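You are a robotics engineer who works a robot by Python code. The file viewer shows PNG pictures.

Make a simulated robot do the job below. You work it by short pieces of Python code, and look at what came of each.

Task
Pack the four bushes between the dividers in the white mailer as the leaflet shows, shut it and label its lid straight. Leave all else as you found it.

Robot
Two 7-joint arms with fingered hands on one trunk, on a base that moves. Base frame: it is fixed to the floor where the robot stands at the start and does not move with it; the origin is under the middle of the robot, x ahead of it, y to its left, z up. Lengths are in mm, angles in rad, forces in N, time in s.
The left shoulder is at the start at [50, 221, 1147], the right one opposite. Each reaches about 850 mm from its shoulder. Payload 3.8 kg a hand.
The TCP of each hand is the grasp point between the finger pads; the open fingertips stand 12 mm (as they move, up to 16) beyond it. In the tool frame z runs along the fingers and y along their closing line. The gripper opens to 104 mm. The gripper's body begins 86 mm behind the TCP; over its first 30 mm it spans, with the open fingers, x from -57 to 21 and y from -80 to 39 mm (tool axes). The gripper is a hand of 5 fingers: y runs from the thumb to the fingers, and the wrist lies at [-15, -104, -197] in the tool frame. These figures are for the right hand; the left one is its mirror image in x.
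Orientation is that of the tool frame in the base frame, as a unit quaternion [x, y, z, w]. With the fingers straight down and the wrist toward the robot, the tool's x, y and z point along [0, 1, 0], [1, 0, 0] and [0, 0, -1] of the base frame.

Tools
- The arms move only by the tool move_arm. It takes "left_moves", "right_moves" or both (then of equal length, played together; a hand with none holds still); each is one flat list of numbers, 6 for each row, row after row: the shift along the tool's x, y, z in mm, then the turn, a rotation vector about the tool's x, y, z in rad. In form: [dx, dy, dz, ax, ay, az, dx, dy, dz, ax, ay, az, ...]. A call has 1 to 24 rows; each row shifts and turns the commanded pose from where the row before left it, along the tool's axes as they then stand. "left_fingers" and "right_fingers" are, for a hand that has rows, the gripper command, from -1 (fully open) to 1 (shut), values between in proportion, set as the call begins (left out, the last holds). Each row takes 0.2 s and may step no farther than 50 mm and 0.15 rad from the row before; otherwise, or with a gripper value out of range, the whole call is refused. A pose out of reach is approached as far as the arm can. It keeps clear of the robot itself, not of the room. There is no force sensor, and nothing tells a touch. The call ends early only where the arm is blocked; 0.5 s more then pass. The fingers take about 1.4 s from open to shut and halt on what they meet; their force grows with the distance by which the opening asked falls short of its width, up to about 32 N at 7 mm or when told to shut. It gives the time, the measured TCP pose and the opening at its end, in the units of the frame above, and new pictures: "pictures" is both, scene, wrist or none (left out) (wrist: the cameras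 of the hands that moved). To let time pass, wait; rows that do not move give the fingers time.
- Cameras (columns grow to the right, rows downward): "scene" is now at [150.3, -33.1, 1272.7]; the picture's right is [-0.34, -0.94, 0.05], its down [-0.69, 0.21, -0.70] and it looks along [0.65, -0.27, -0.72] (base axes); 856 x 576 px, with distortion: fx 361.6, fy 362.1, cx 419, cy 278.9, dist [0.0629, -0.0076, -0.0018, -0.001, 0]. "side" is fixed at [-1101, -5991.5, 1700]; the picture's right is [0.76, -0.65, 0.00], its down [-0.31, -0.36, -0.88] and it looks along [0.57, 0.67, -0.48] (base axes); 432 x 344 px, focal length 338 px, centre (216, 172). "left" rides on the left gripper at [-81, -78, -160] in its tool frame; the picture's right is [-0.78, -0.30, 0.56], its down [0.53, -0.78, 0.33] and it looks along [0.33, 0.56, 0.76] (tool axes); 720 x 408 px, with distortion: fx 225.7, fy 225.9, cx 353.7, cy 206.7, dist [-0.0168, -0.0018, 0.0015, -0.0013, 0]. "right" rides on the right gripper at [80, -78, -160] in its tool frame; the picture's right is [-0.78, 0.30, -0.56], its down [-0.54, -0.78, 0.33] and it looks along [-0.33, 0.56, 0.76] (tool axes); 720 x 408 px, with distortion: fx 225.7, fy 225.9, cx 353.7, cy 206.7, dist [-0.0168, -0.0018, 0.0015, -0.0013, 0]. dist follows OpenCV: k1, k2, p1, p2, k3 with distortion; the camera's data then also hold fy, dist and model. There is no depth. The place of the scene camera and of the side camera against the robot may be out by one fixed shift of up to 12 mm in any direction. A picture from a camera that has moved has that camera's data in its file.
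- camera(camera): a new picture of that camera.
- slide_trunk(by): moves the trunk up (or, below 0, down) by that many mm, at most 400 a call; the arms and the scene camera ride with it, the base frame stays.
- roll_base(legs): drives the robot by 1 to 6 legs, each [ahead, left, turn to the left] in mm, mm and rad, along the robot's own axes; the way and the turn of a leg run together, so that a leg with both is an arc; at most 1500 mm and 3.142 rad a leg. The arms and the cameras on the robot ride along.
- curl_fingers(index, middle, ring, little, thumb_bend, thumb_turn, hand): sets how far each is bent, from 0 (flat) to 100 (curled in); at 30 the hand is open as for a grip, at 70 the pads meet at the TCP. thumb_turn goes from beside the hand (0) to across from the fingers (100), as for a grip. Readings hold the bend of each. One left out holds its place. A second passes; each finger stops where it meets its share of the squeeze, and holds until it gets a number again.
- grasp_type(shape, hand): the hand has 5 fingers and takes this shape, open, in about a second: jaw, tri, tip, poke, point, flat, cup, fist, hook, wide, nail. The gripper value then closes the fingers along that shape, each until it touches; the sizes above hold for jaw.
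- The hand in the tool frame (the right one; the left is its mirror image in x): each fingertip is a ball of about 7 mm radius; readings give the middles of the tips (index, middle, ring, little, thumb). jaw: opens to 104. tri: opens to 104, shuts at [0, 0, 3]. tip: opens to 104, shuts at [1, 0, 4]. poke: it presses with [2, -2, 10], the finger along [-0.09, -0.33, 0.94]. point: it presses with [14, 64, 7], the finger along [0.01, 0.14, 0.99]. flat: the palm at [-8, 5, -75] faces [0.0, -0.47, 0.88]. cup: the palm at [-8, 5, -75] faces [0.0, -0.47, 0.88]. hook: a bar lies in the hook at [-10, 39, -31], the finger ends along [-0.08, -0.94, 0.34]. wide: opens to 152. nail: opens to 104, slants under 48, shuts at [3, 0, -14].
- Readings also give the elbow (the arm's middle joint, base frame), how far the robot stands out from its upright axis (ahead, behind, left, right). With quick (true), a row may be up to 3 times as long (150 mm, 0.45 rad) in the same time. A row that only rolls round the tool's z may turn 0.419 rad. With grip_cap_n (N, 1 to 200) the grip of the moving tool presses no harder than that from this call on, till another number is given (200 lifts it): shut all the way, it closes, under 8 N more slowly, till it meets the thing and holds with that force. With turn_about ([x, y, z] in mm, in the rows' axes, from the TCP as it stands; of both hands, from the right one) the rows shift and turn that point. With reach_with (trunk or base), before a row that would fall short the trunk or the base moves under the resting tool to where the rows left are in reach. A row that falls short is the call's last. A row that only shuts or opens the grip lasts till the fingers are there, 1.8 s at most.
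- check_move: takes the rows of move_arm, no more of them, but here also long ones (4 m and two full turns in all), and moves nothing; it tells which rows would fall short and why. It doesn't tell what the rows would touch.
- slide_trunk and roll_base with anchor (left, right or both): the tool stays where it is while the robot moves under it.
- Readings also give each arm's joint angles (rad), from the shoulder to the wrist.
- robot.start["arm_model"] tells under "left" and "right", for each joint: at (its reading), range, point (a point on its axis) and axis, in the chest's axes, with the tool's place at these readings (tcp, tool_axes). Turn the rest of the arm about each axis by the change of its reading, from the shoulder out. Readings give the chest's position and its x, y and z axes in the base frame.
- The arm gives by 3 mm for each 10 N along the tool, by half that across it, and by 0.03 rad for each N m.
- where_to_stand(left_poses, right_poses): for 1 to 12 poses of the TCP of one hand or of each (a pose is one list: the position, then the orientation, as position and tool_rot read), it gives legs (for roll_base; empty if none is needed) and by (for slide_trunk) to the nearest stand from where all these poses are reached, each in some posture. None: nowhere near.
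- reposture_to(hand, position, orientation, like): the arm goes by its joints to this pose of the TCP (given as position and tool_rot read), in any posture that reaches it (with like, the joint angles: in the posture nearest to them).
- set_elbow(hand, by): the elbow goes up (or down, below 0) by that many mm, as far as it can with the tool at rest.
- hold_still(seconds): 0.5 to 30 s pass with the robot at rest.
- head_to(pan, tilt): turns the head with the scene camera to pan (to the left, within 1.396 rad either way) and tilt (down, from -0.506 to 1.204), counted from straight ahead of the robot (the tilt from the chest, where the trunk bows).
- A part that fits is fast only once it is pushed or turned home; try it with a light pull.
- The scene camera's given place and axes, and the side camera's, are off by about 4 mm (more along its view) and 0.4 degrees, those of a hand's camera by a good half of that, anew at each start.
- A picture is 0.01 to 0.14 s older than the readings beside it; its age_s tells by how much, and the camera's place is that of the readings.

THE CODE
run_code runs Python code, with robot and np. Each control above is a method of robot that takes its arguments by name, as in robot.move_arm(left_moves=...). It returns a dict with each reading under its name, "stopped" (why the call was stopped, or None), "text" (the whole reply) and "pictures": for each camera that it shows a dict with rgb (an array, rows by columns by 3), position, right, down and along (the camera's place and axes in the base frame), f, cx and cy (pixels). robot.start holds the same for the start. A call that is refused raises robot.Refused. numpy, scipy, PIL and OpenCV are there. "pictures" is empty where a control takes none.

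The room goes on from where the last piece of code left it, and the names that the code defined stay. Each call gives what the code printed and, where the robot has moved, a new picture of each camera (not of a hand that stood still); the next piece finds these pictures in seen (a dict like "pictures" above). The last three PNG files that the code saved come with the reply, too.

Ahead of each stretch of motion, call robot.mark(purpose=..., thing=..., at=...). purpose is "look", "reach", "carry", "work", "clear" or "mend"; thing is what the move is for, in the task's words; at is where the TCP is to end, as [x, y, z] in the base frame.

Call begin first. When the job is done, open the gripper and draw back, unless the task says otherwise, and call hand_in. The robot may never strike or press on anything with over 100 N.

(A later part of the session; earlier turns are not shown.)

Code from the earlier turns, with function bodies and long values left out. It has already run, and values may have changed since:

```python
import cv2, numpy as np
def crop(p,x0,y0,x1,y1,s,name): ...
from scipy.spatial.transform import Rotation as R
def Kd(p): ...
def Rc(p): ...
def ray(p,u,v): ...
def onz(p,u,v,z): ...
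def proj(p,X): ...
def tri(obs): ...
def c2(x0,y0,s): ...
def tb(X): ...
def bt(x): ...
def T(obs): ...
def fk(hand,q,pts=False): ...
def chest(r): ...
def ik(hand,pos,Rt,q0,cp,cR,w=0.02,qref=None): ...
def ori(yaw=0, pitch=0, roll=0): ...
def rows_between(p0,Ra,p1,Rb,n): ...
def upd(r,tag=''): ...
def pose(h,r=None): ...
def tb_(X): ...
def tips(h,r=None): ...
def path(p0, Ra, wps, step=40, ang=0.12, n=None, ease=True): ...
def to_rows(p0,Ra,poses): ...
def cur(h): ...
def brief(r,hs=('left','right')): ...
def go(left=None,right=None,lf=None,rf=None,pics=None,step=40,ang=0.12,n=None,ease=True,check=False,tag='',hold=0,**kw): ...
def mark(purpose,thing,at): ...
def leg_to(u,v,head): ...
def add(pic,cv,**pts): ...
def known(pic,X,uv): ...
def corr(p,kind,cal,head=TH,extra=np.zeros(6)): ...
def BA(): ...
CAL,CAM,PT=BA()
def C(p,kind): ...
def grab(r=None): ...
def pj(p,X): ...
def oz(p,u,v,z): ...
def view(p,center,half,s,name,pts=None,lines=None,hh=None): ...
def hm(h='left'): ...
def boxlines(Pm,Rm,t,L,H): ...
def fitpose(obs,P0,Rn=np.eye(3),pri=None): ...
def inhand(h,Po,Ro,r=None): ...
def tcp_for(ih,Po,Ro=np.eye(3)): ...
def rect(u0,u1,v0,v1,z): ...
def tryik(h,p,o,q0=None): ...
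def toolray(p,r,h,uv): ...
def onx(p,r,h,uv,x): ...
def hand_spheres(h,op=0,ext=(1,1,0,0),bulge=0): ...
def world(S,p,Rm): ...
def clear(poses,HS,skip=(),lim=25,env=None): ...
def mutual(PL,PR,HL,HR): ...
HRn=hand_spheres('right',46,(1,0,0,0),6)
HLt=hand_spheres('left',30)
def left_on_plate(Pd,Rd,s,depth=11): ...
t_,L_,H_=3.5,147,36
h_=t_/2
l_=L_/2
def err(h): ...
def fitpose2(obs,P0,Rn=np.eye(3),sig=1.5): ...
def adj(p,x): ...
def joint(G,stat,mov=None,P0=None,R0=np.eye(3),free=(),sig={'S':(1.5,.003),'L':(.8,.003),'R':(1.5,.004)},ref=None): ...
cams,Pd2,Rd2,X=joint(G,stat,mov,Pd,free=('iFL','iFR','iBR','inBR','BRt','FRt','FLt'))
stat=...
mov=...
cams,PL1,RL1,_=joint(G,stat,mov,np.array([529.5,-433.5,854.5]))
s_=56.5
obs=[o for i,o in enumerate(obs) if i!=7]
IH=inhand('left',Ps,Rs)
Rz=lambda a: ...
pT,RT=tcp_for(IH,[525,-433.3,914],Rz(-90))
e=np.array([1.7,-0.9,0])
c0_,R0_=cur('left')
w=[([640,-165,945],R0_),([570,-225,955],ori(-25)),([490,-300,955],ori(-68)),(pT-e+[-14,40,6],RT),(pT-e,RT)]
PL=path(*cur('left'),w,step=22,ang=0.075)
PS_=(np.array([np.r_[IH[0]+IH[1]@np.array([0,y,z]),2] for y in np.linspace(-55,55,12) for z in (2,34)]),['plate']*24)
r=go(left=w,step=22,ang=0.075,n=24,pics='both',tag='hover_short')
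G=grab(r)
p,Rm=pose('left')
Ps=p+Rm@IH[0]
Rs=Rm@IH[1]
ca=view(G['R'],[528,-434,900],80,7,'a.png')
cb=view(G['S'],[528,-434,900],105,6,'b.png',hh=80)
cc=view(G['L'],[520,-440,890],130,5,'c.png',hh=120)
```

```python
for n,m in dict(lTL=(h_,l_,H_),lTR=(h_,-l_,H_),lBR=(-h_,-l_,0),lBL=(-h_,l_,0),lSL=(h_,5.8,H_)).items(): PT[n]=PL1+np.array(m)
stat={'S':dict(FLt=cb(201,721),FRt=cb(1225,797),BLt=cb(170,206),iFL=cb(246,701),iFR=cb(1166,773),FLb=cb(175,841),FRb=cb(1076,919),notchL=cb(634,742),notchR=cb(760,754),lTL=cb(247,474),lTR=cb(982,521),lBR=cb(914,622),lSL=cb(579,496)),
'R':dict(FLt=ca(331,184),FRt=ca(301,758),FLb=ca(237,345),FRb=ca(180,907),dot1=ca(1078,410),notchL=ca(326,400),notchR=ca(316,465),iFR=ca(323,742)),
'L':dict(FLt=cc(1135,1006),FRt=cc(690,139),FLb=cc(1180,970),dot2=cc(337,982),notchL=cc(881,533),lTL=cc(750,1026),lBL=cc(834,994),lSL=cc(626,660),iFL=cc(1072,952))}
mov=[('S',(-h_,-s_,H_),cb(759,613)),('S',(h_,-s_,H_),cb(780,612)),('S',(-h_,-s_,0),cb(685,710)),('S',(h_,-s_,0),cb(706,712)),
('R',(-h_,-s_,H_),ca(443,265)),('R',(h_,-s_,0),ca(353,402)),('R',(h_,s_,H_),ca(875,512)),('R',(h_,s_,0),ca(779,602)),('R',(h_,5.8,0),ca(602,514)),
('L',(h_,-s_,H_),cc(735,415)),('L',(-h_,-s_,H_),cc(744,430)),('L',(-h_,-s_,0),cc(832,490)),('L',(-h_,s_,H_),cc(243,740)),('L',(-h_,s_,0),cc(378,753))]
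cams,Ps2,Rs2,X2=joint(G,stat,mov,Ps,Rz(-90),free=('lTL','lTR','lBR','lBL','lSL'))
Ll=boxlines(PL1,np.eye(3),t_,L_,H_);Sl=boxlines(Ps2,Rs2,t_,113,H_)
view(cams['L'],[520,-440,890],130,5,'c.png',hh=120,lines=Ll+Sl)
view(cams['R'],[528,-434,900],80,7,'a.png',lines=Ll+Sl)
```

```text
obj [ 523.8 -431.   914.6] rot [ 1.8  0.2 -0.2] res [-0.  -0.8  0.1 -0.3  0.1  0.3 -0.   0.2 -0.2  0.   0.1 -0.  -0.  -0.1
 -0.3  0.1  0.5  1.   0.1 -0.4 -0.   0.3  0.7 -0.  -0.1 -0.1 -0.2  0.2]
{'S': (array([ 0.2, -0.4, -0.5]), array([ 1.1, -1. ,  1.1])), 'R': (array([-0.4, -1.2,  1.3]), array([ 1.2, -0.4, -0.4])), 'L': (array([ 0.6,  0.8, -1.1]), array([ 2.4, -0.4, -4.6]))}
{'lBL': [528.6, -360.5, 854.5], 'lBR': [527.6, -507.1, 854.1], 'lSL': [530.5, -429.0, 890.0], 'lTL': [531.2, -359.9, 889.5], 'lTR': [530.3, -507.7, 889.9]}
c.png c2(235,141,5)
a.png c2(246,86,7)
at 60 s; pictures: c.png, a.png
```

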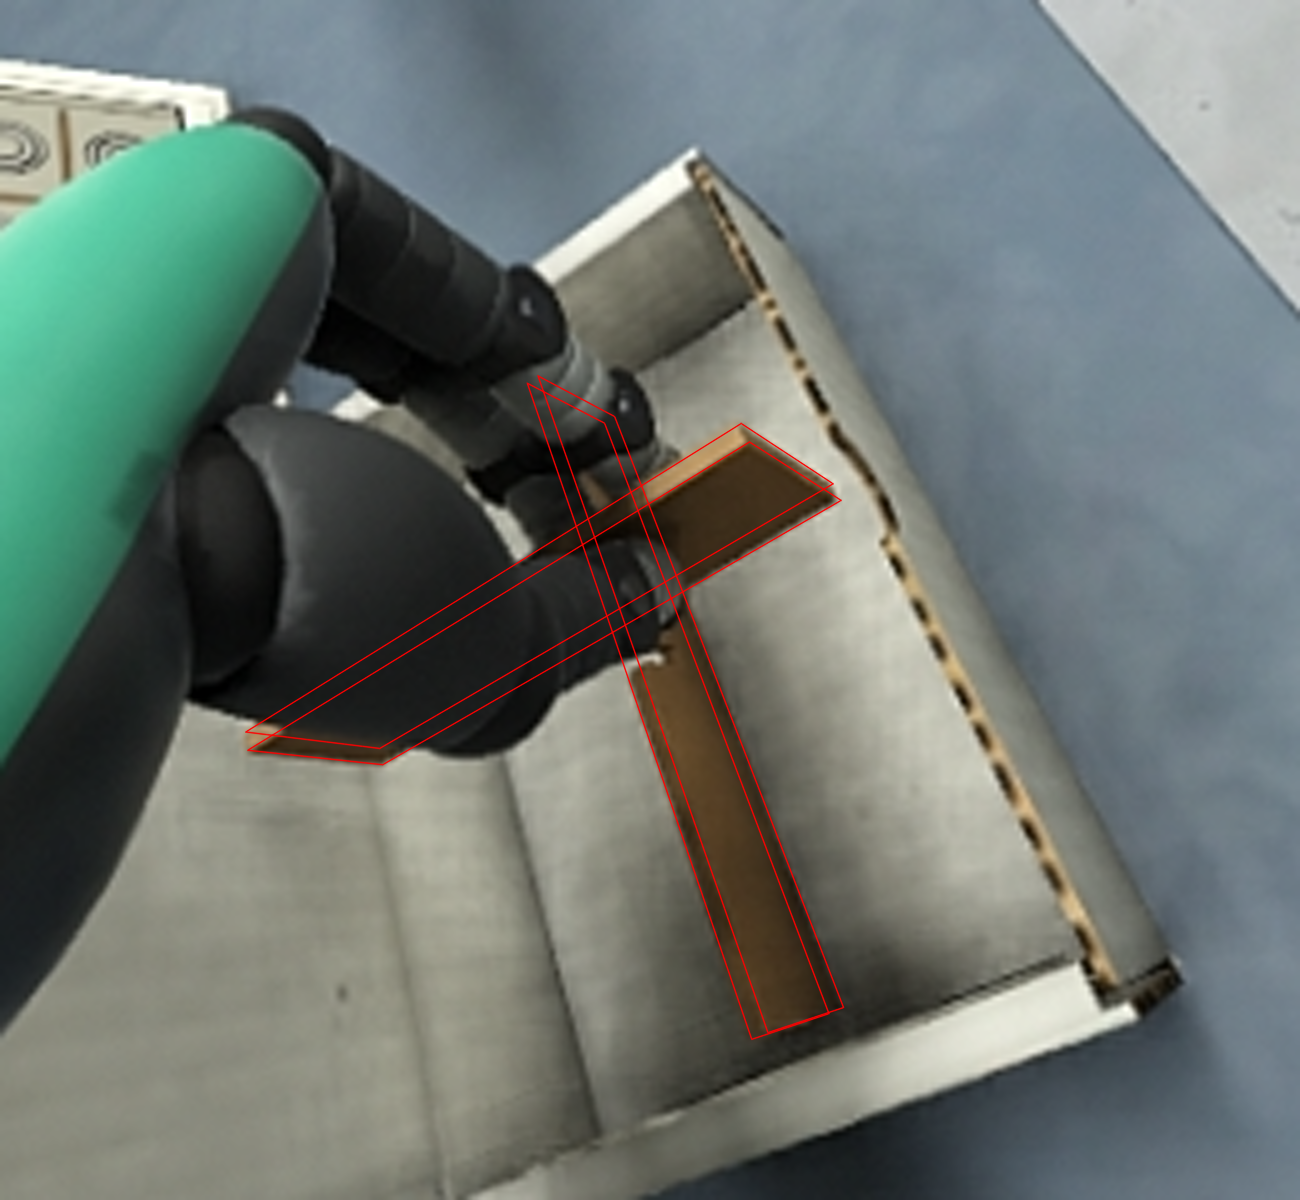

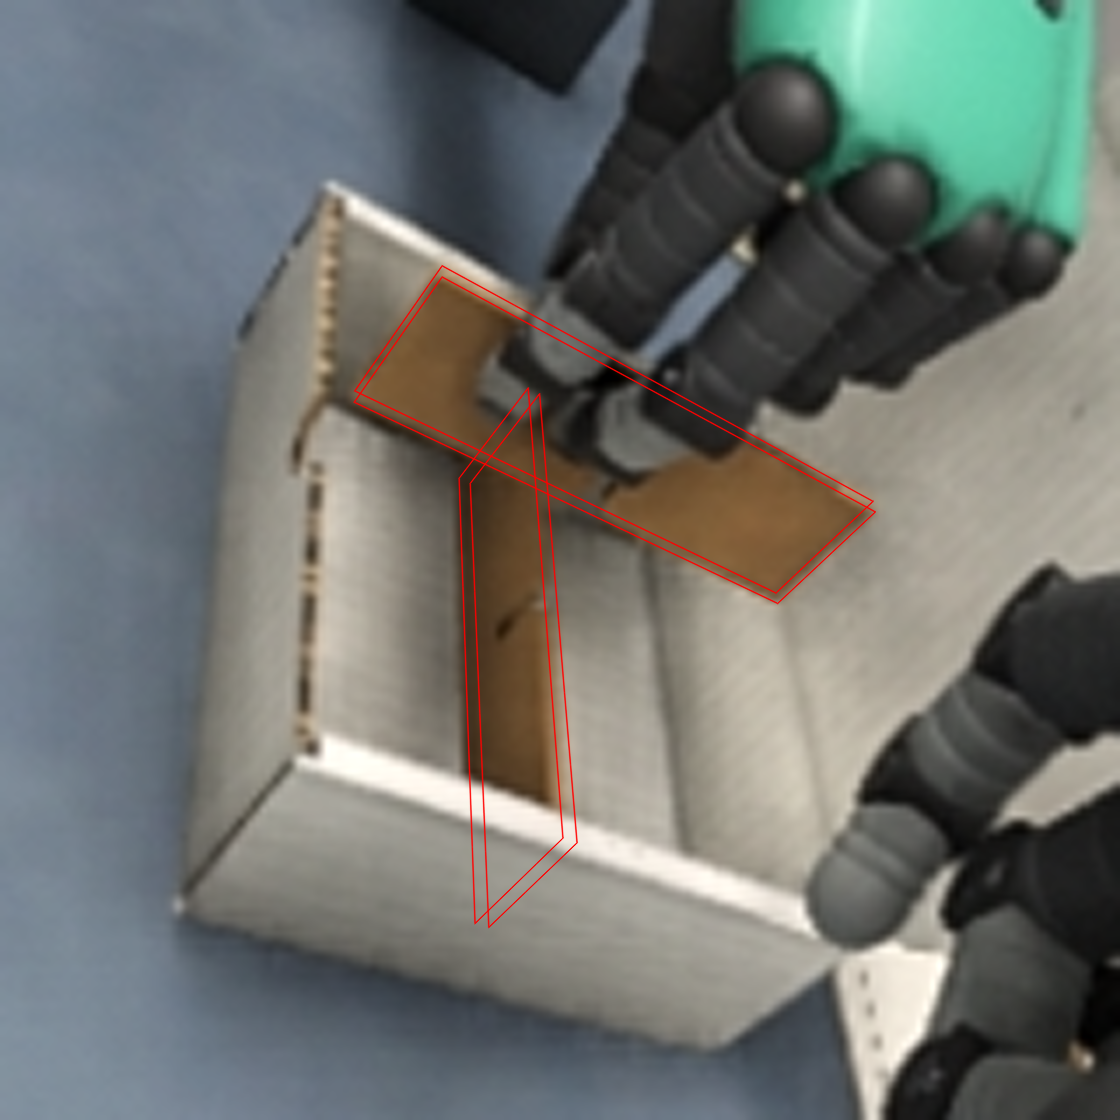

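```python
def move_obj(h,P1,R1,P2,R2):
    c,Rm=cur(h);D=R2@R1.T;return np.array(P2)+D@(c-P1),D@Rm
P2=np.array([528.8,-433.8,893.5])
pc,Rcmd=move_obj('left',Ps2,Rs2,P2,Rz(-90))
r=go(left=[(pc+[-0.5,0,12],Rcmd),(pc,Rcmd)],n=4,pics='both',tag='short2')
G=grab(r)
ca=view(G['R'],[528,-434,900],80,7,'a.png')
cb=view(G['S'],[528,-434,900],105,6,'b.png',hh=80)
cc=view(G['L'],[520,-440,890],130,5,'c.png',hh=120)
```

```text
left t 60.8 [ 504.3 -436.1  921.4] gap 0.0 bend [70.0, 70.0, 100.0, 100.0, 69.0, 100.0] elbow [ 437.  -10. 1085.] q [ 1.48  0.31 -1.42  1.73  1.52 -1.02 -0.22]  err [ 2.3 -1.2 -0.1] 0.004
a.png c2(246,86,7)
b.png c2(461,244,6)
c.png c2(230,139,5)
at 61 s; pictures: scene, left, side, a.png, b.png, c.png
```

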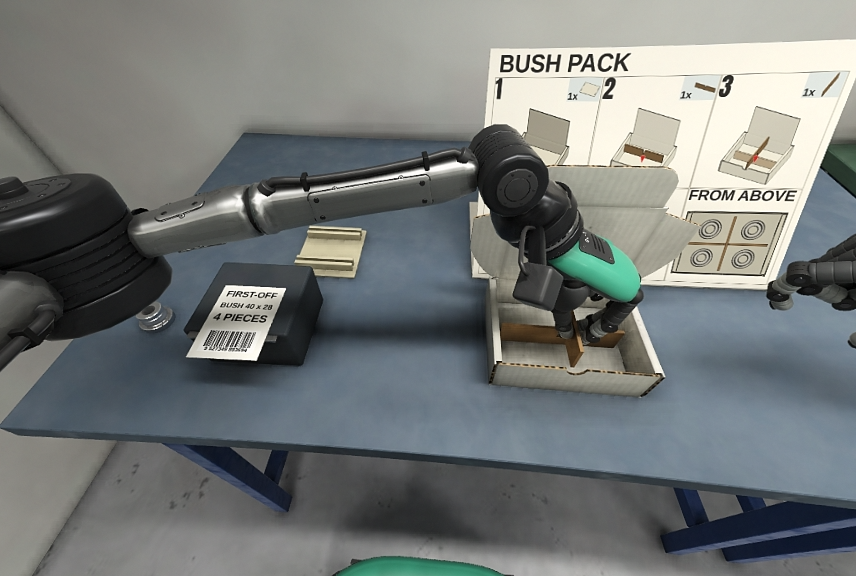

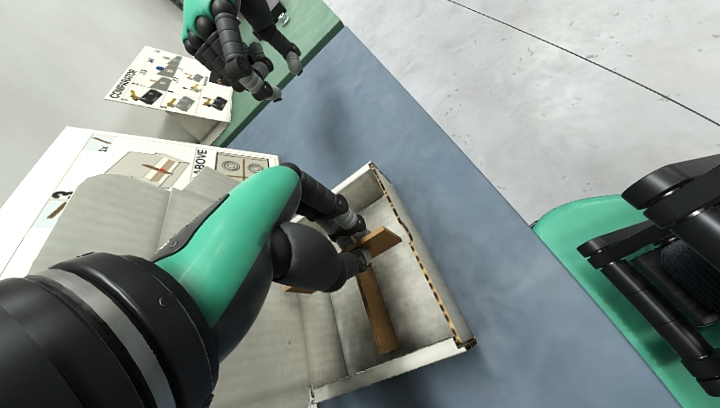

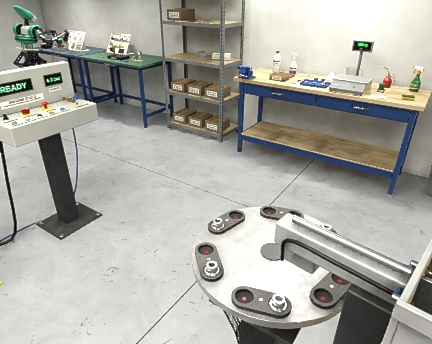

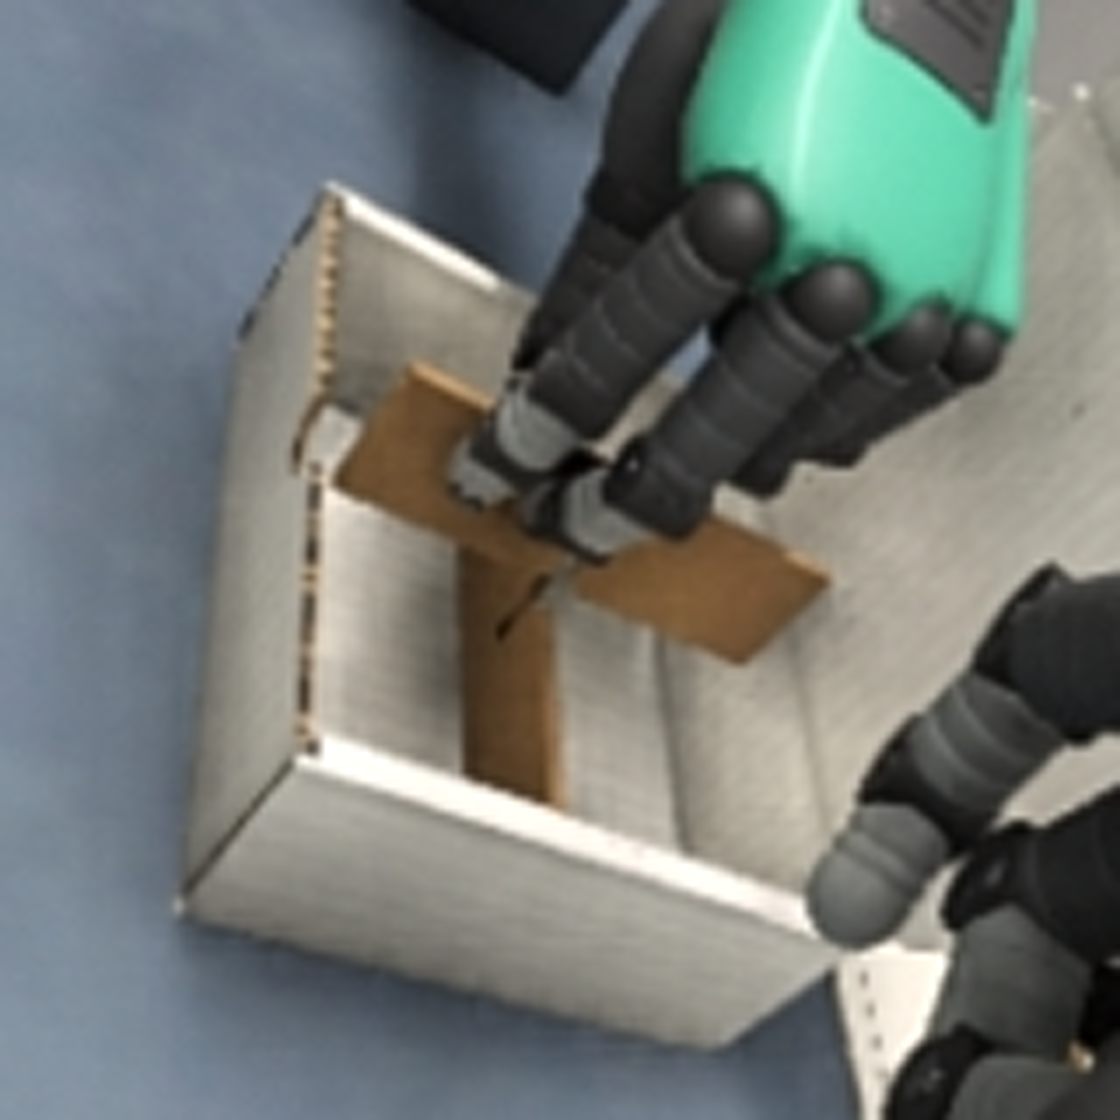

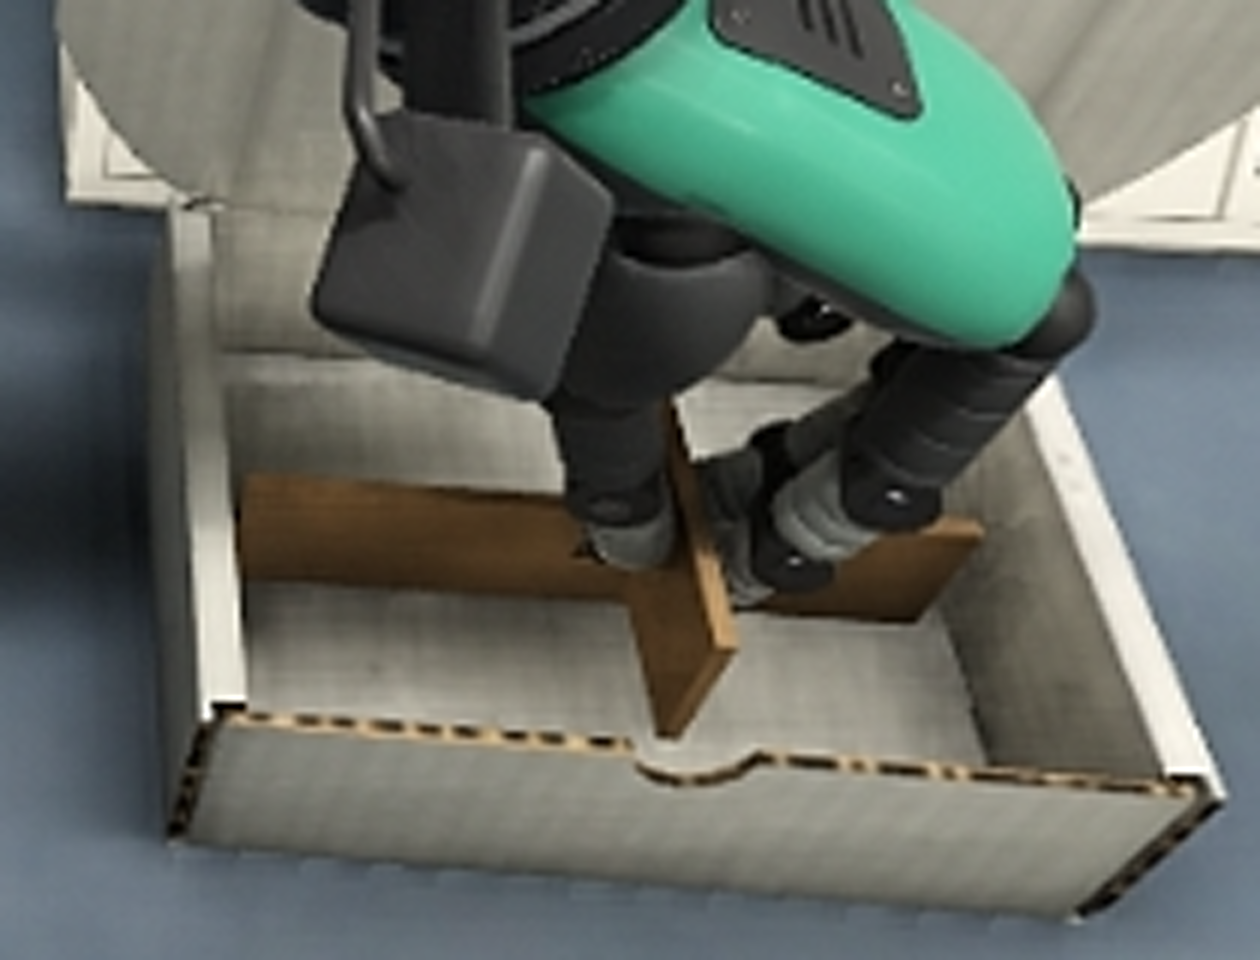

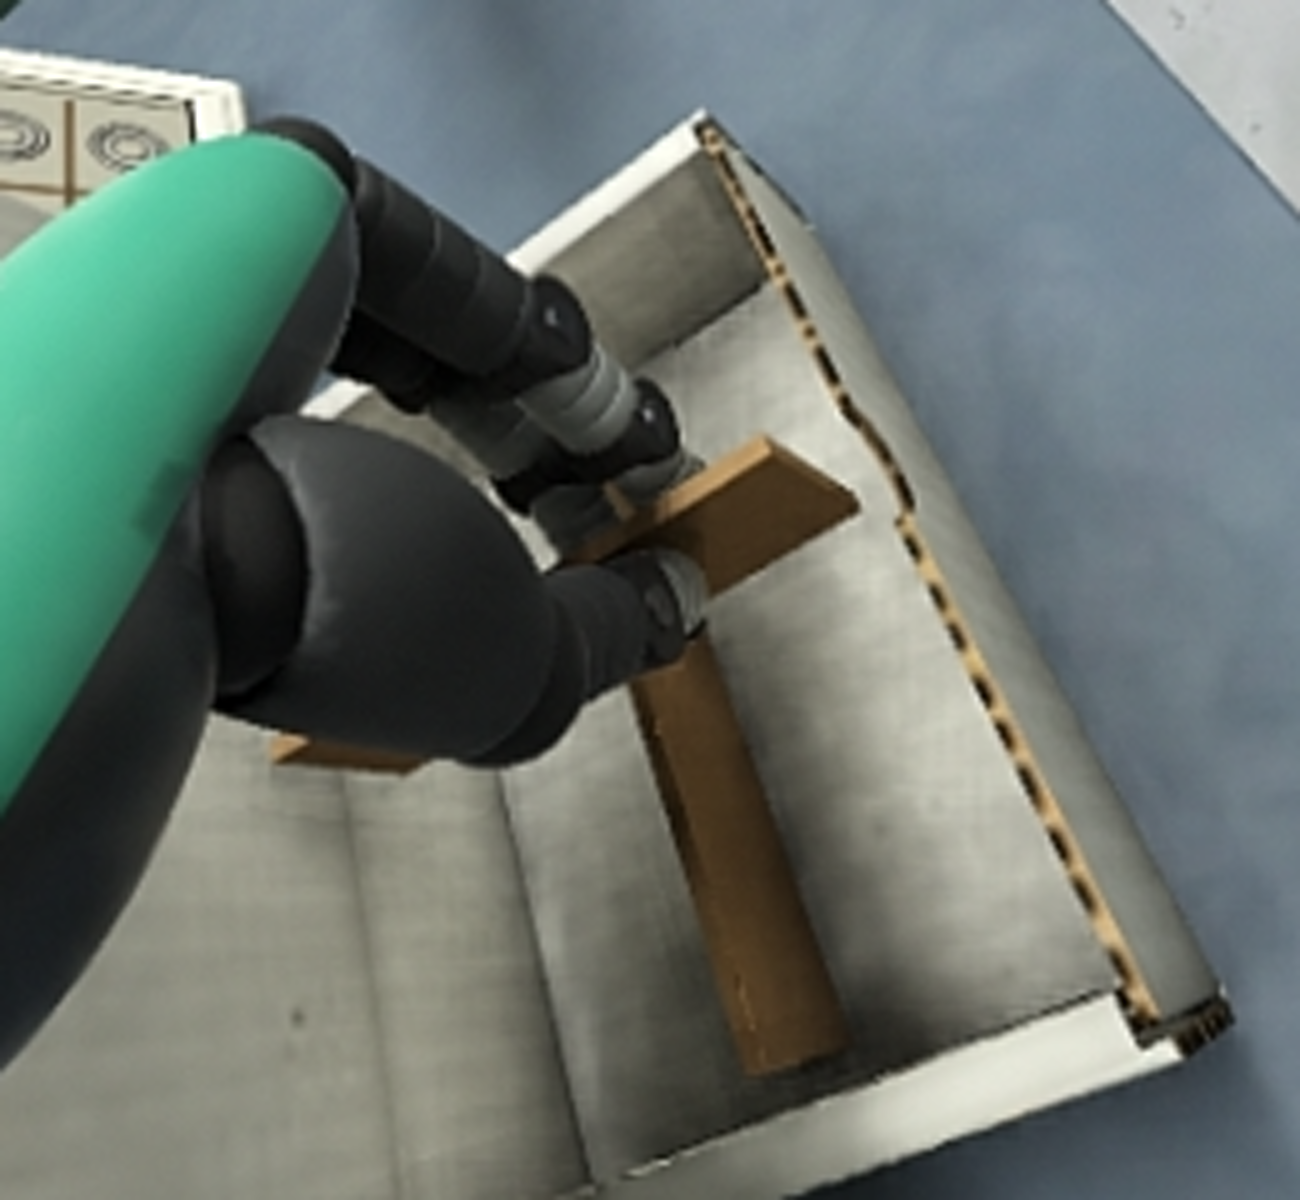

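```python
PT.update({k:v for k,v in X2.items() if k[0]=='l'})
stat['L']=dict(FLt=cc(1185,1056),FRt=cc(702,110),FLb=cc(1237,1018),dot2=cc(297,1017),notchL=cc(901,520),lTL=cc(746,1077),lBL=cc(849,1044),iFL=cc(1116,992))
stat['S'].pop('lSL')
mov=[('S',(-h_,-s_,H_),cb(717,651)),('S',(h_,-s_,H_),cb(738,650)),('S',(-h_,-s_,0),cb(658,736)),('S',(h_,-s_,0),cb(678,738)),
('R',(-h_,-s_,H_),ca(415,363)),('R',(h_,-s_,0),ca(333,484)),('R',(h_,s_,H_),ca(831,583)),('R',(h_,s_,0),ca(741,665)),('R',(h_,5.8,0),ca(574,591)),
('L',(h_,-s_,H_),cc(765,435)),('L',(-h_,-s_,H_),cc(774,450)),('L',(-h_,-s_,0),cc(861,510)),('L',(-h_,s_,H_),cc(272,760)),('L',(-h_,s_,0),cc(407,773))]
cams,Ps3,Rs3,_=joint(G,stat,mov,P2,Rz(-90))
```

```text
obj [ 529.3 -433.5  893.3] rot [-0.2  0.3 -0.4] res [ 0.1 -1.3  0.1 -0.9  0.   0.7 -0.1  0.6 -0.2 -0.5 -0.2  0.5  0.3 -0.2
  0.1  0.6  0.1  0.6  0.1 -0.3 -0.1  0.4  1.  -0.  -0.2  0.  -0.   0.2]
{'S': (array([ 0.1, -0.3, -0.9]), array([ 0.8, -0.6,  1. ])), 'R': (array([-0.4, -1.5, -0.1]), array([ 2.2, -1.2,  0.7])), 'L': (array([ 0.2,  0.8, -0.5]), array([ 0.6, -0.8, -2.4]))}
{}
at 61 s; pictures: none, as the robot has not moved
```

```python
c0_,R0_=cur('left')
r=go(left=[(c0_+[-0.3,-0.2,-25],R0_)],n=5,pics='both',tag='short3')
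G=grab(r)
ca=view(G['R'],[528,-434,900],80,7,'a.png')
cb=view(G['S'],[528,-434,900],105,6,'b.png',hh=80)
cc=view(G['L'],[520,-440,880],130,5,'c.png',hh=120)
```

```text
left t 62.0 [ 503.7 -435.8  896.2] gap 0.0 bend [70.0, 70.0, 100.0, 100.0, 69.0, 100.0] elbow [ 435.   -9. 1076.] q [ 1.45  0.31 -1.46  1.72  1.49 -0.98 -0.24]  err [ 2.  -0.7 -0.3] 0.004
a.png c2(246,86,7)
b.png c2(461,244,6)
c.png c2(222,136,5)
at 62 s; pictures: scene, left, side, a.png, b.png, c.png
```

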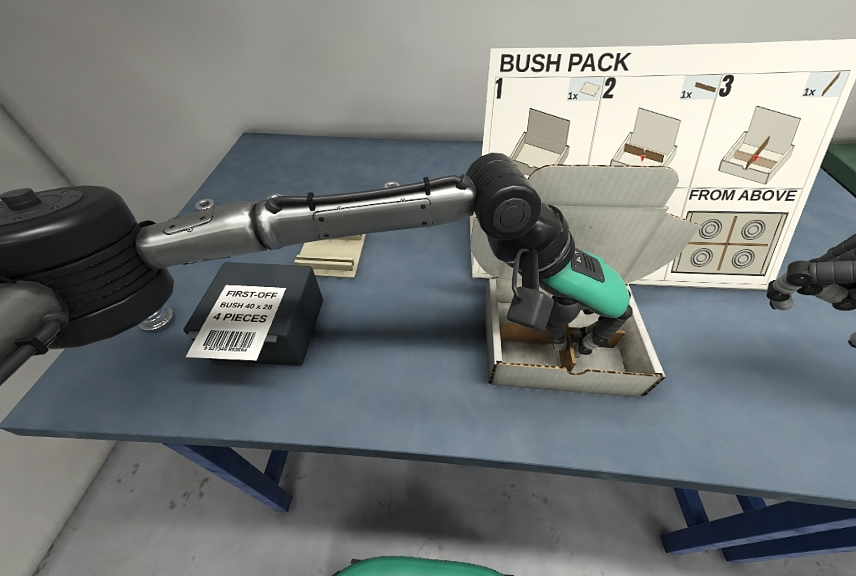

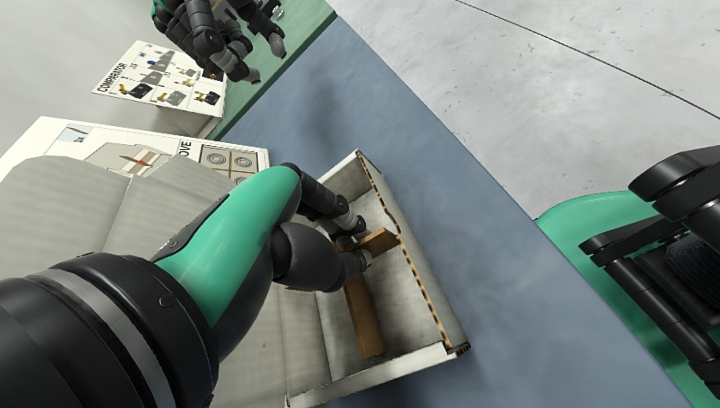

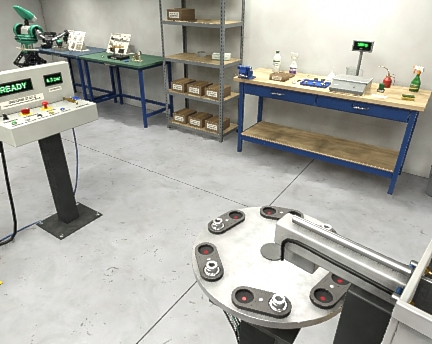

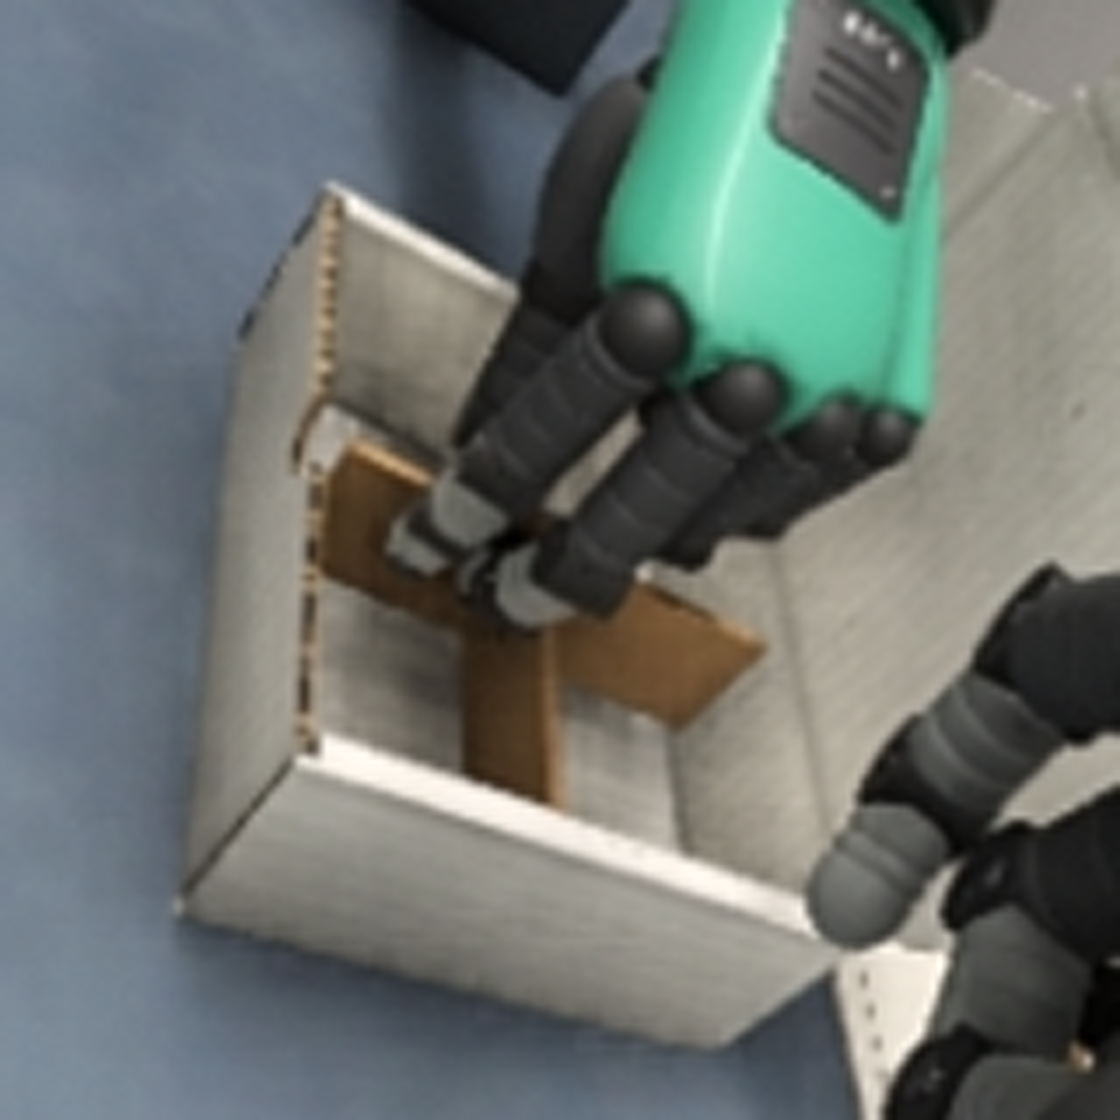

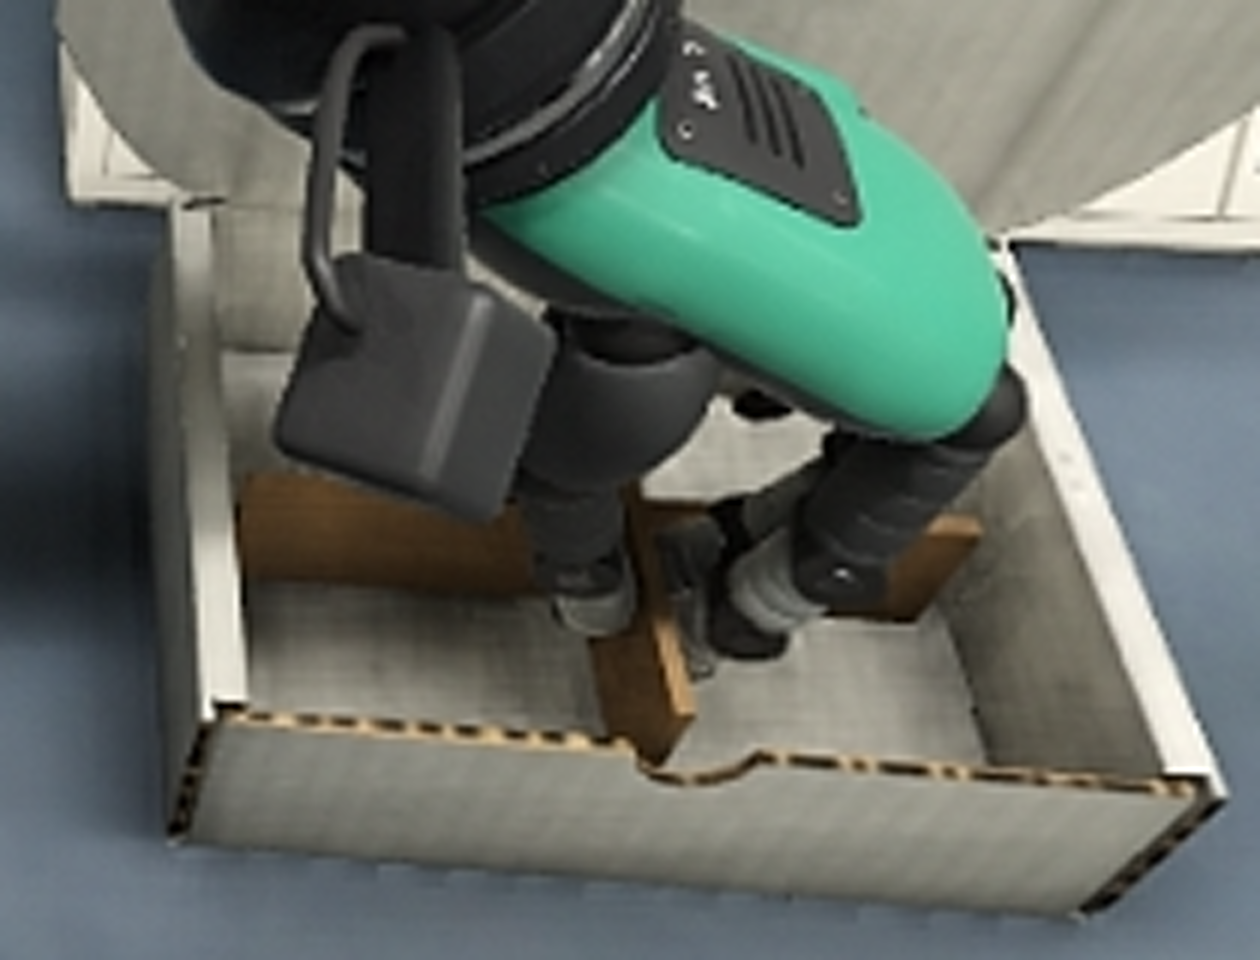

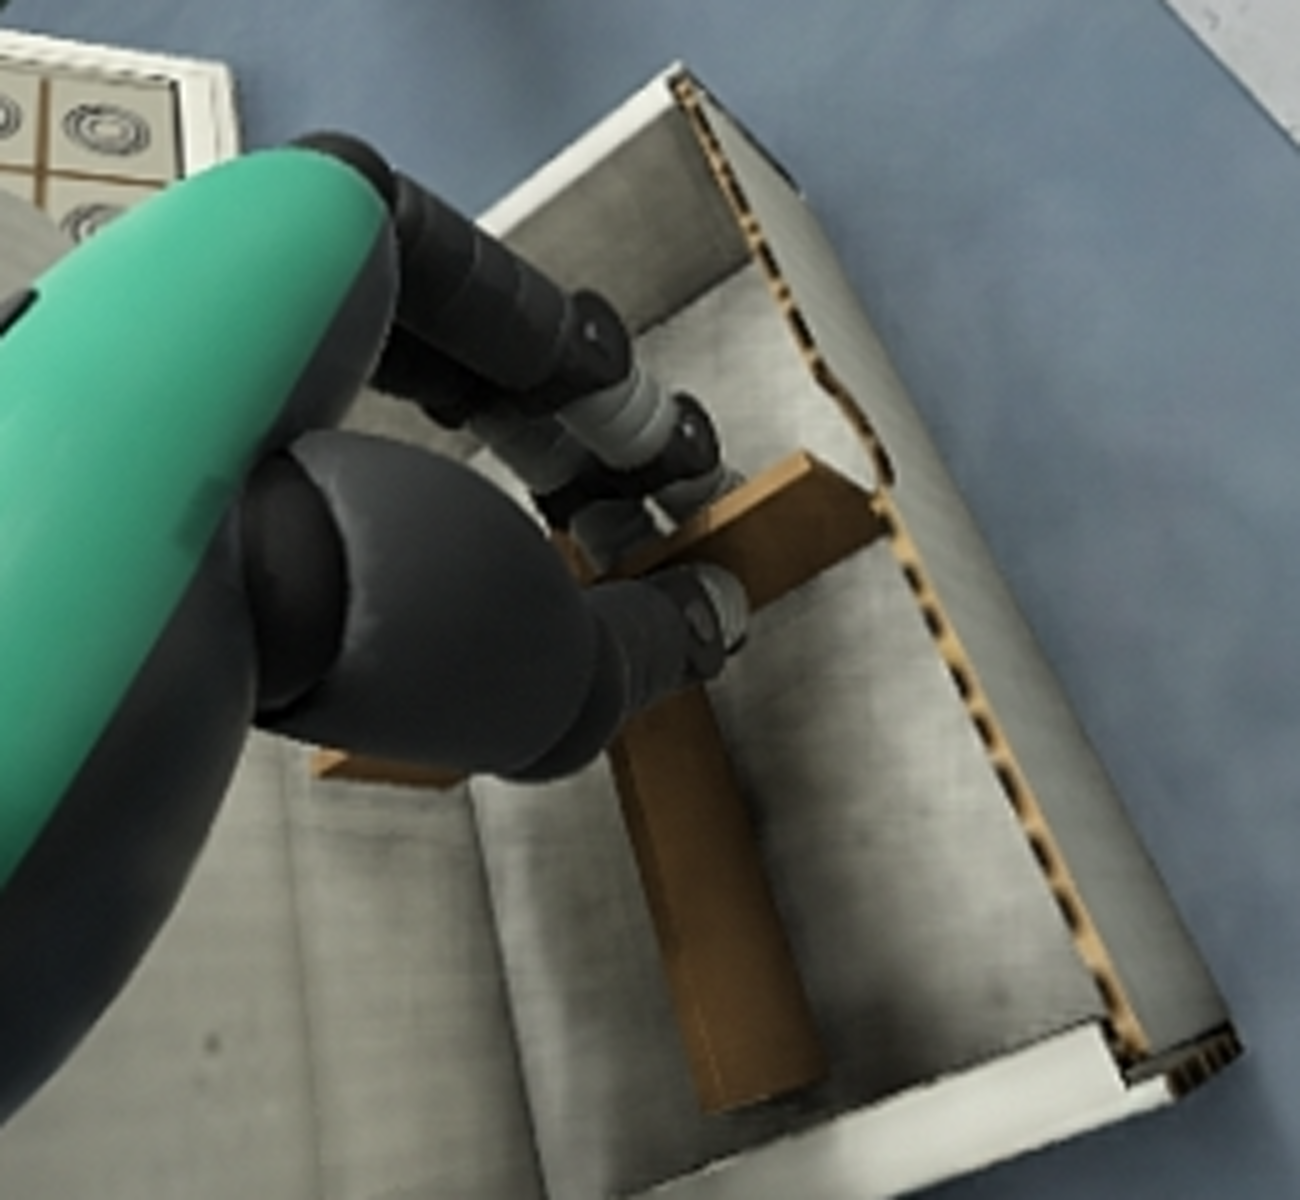

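```python
c0_,R0_=cur('left')
r=go(left=[(c0_+[0,0,-15.5],R0_)],n=3,pics='wrist',tag='short4')
Ga=grab(r)
view(Ga['L'],[520,-440,880],130,4,'b.png',hh=120)
mark('clear','short divider',c0_+[0,0,40])
r=go(left=[cur('left')],lf=0.6,pics='both',tag='short5')
G=grab(r)
ca=view(G['R'],[528,-434,900],80,7,'a.png')
cc=view(G['L'],[520,-440,880],130,4,'c.png',hh=120)
```

```text
left t 63.1 [ 503.5 -435.7  880.8] gap 0.0 bend [70.0, 70.0, 100.0, 100.0, 69.0, 100.0] elbow [ 426.   -9. 1067.] q [ 1.43  0.31 -1.47  1.71  1.47 -0.96 -0.25]  err [ 1.8 -0.5 -0.2] 0.004
b.png c2(211,132,4)
left t 64.8 [ 503.5 -435.4  880.8] gap 19.2 bend [62.0, 62.0, 95.0, 97.0, 63.0, 100.0] elbow [ 426.   -9. 1067.] q [ 1.43  0.31 -1.47  1.71  1.47 -0.96 -0.25]  err [ 1.8 -0.3 -0.2] 0.004
a.png c2(246,86,7)
c.png c2(211,132,4)
at 65 s; pictures: scene, left, side, b.png, a.png, c.png
```

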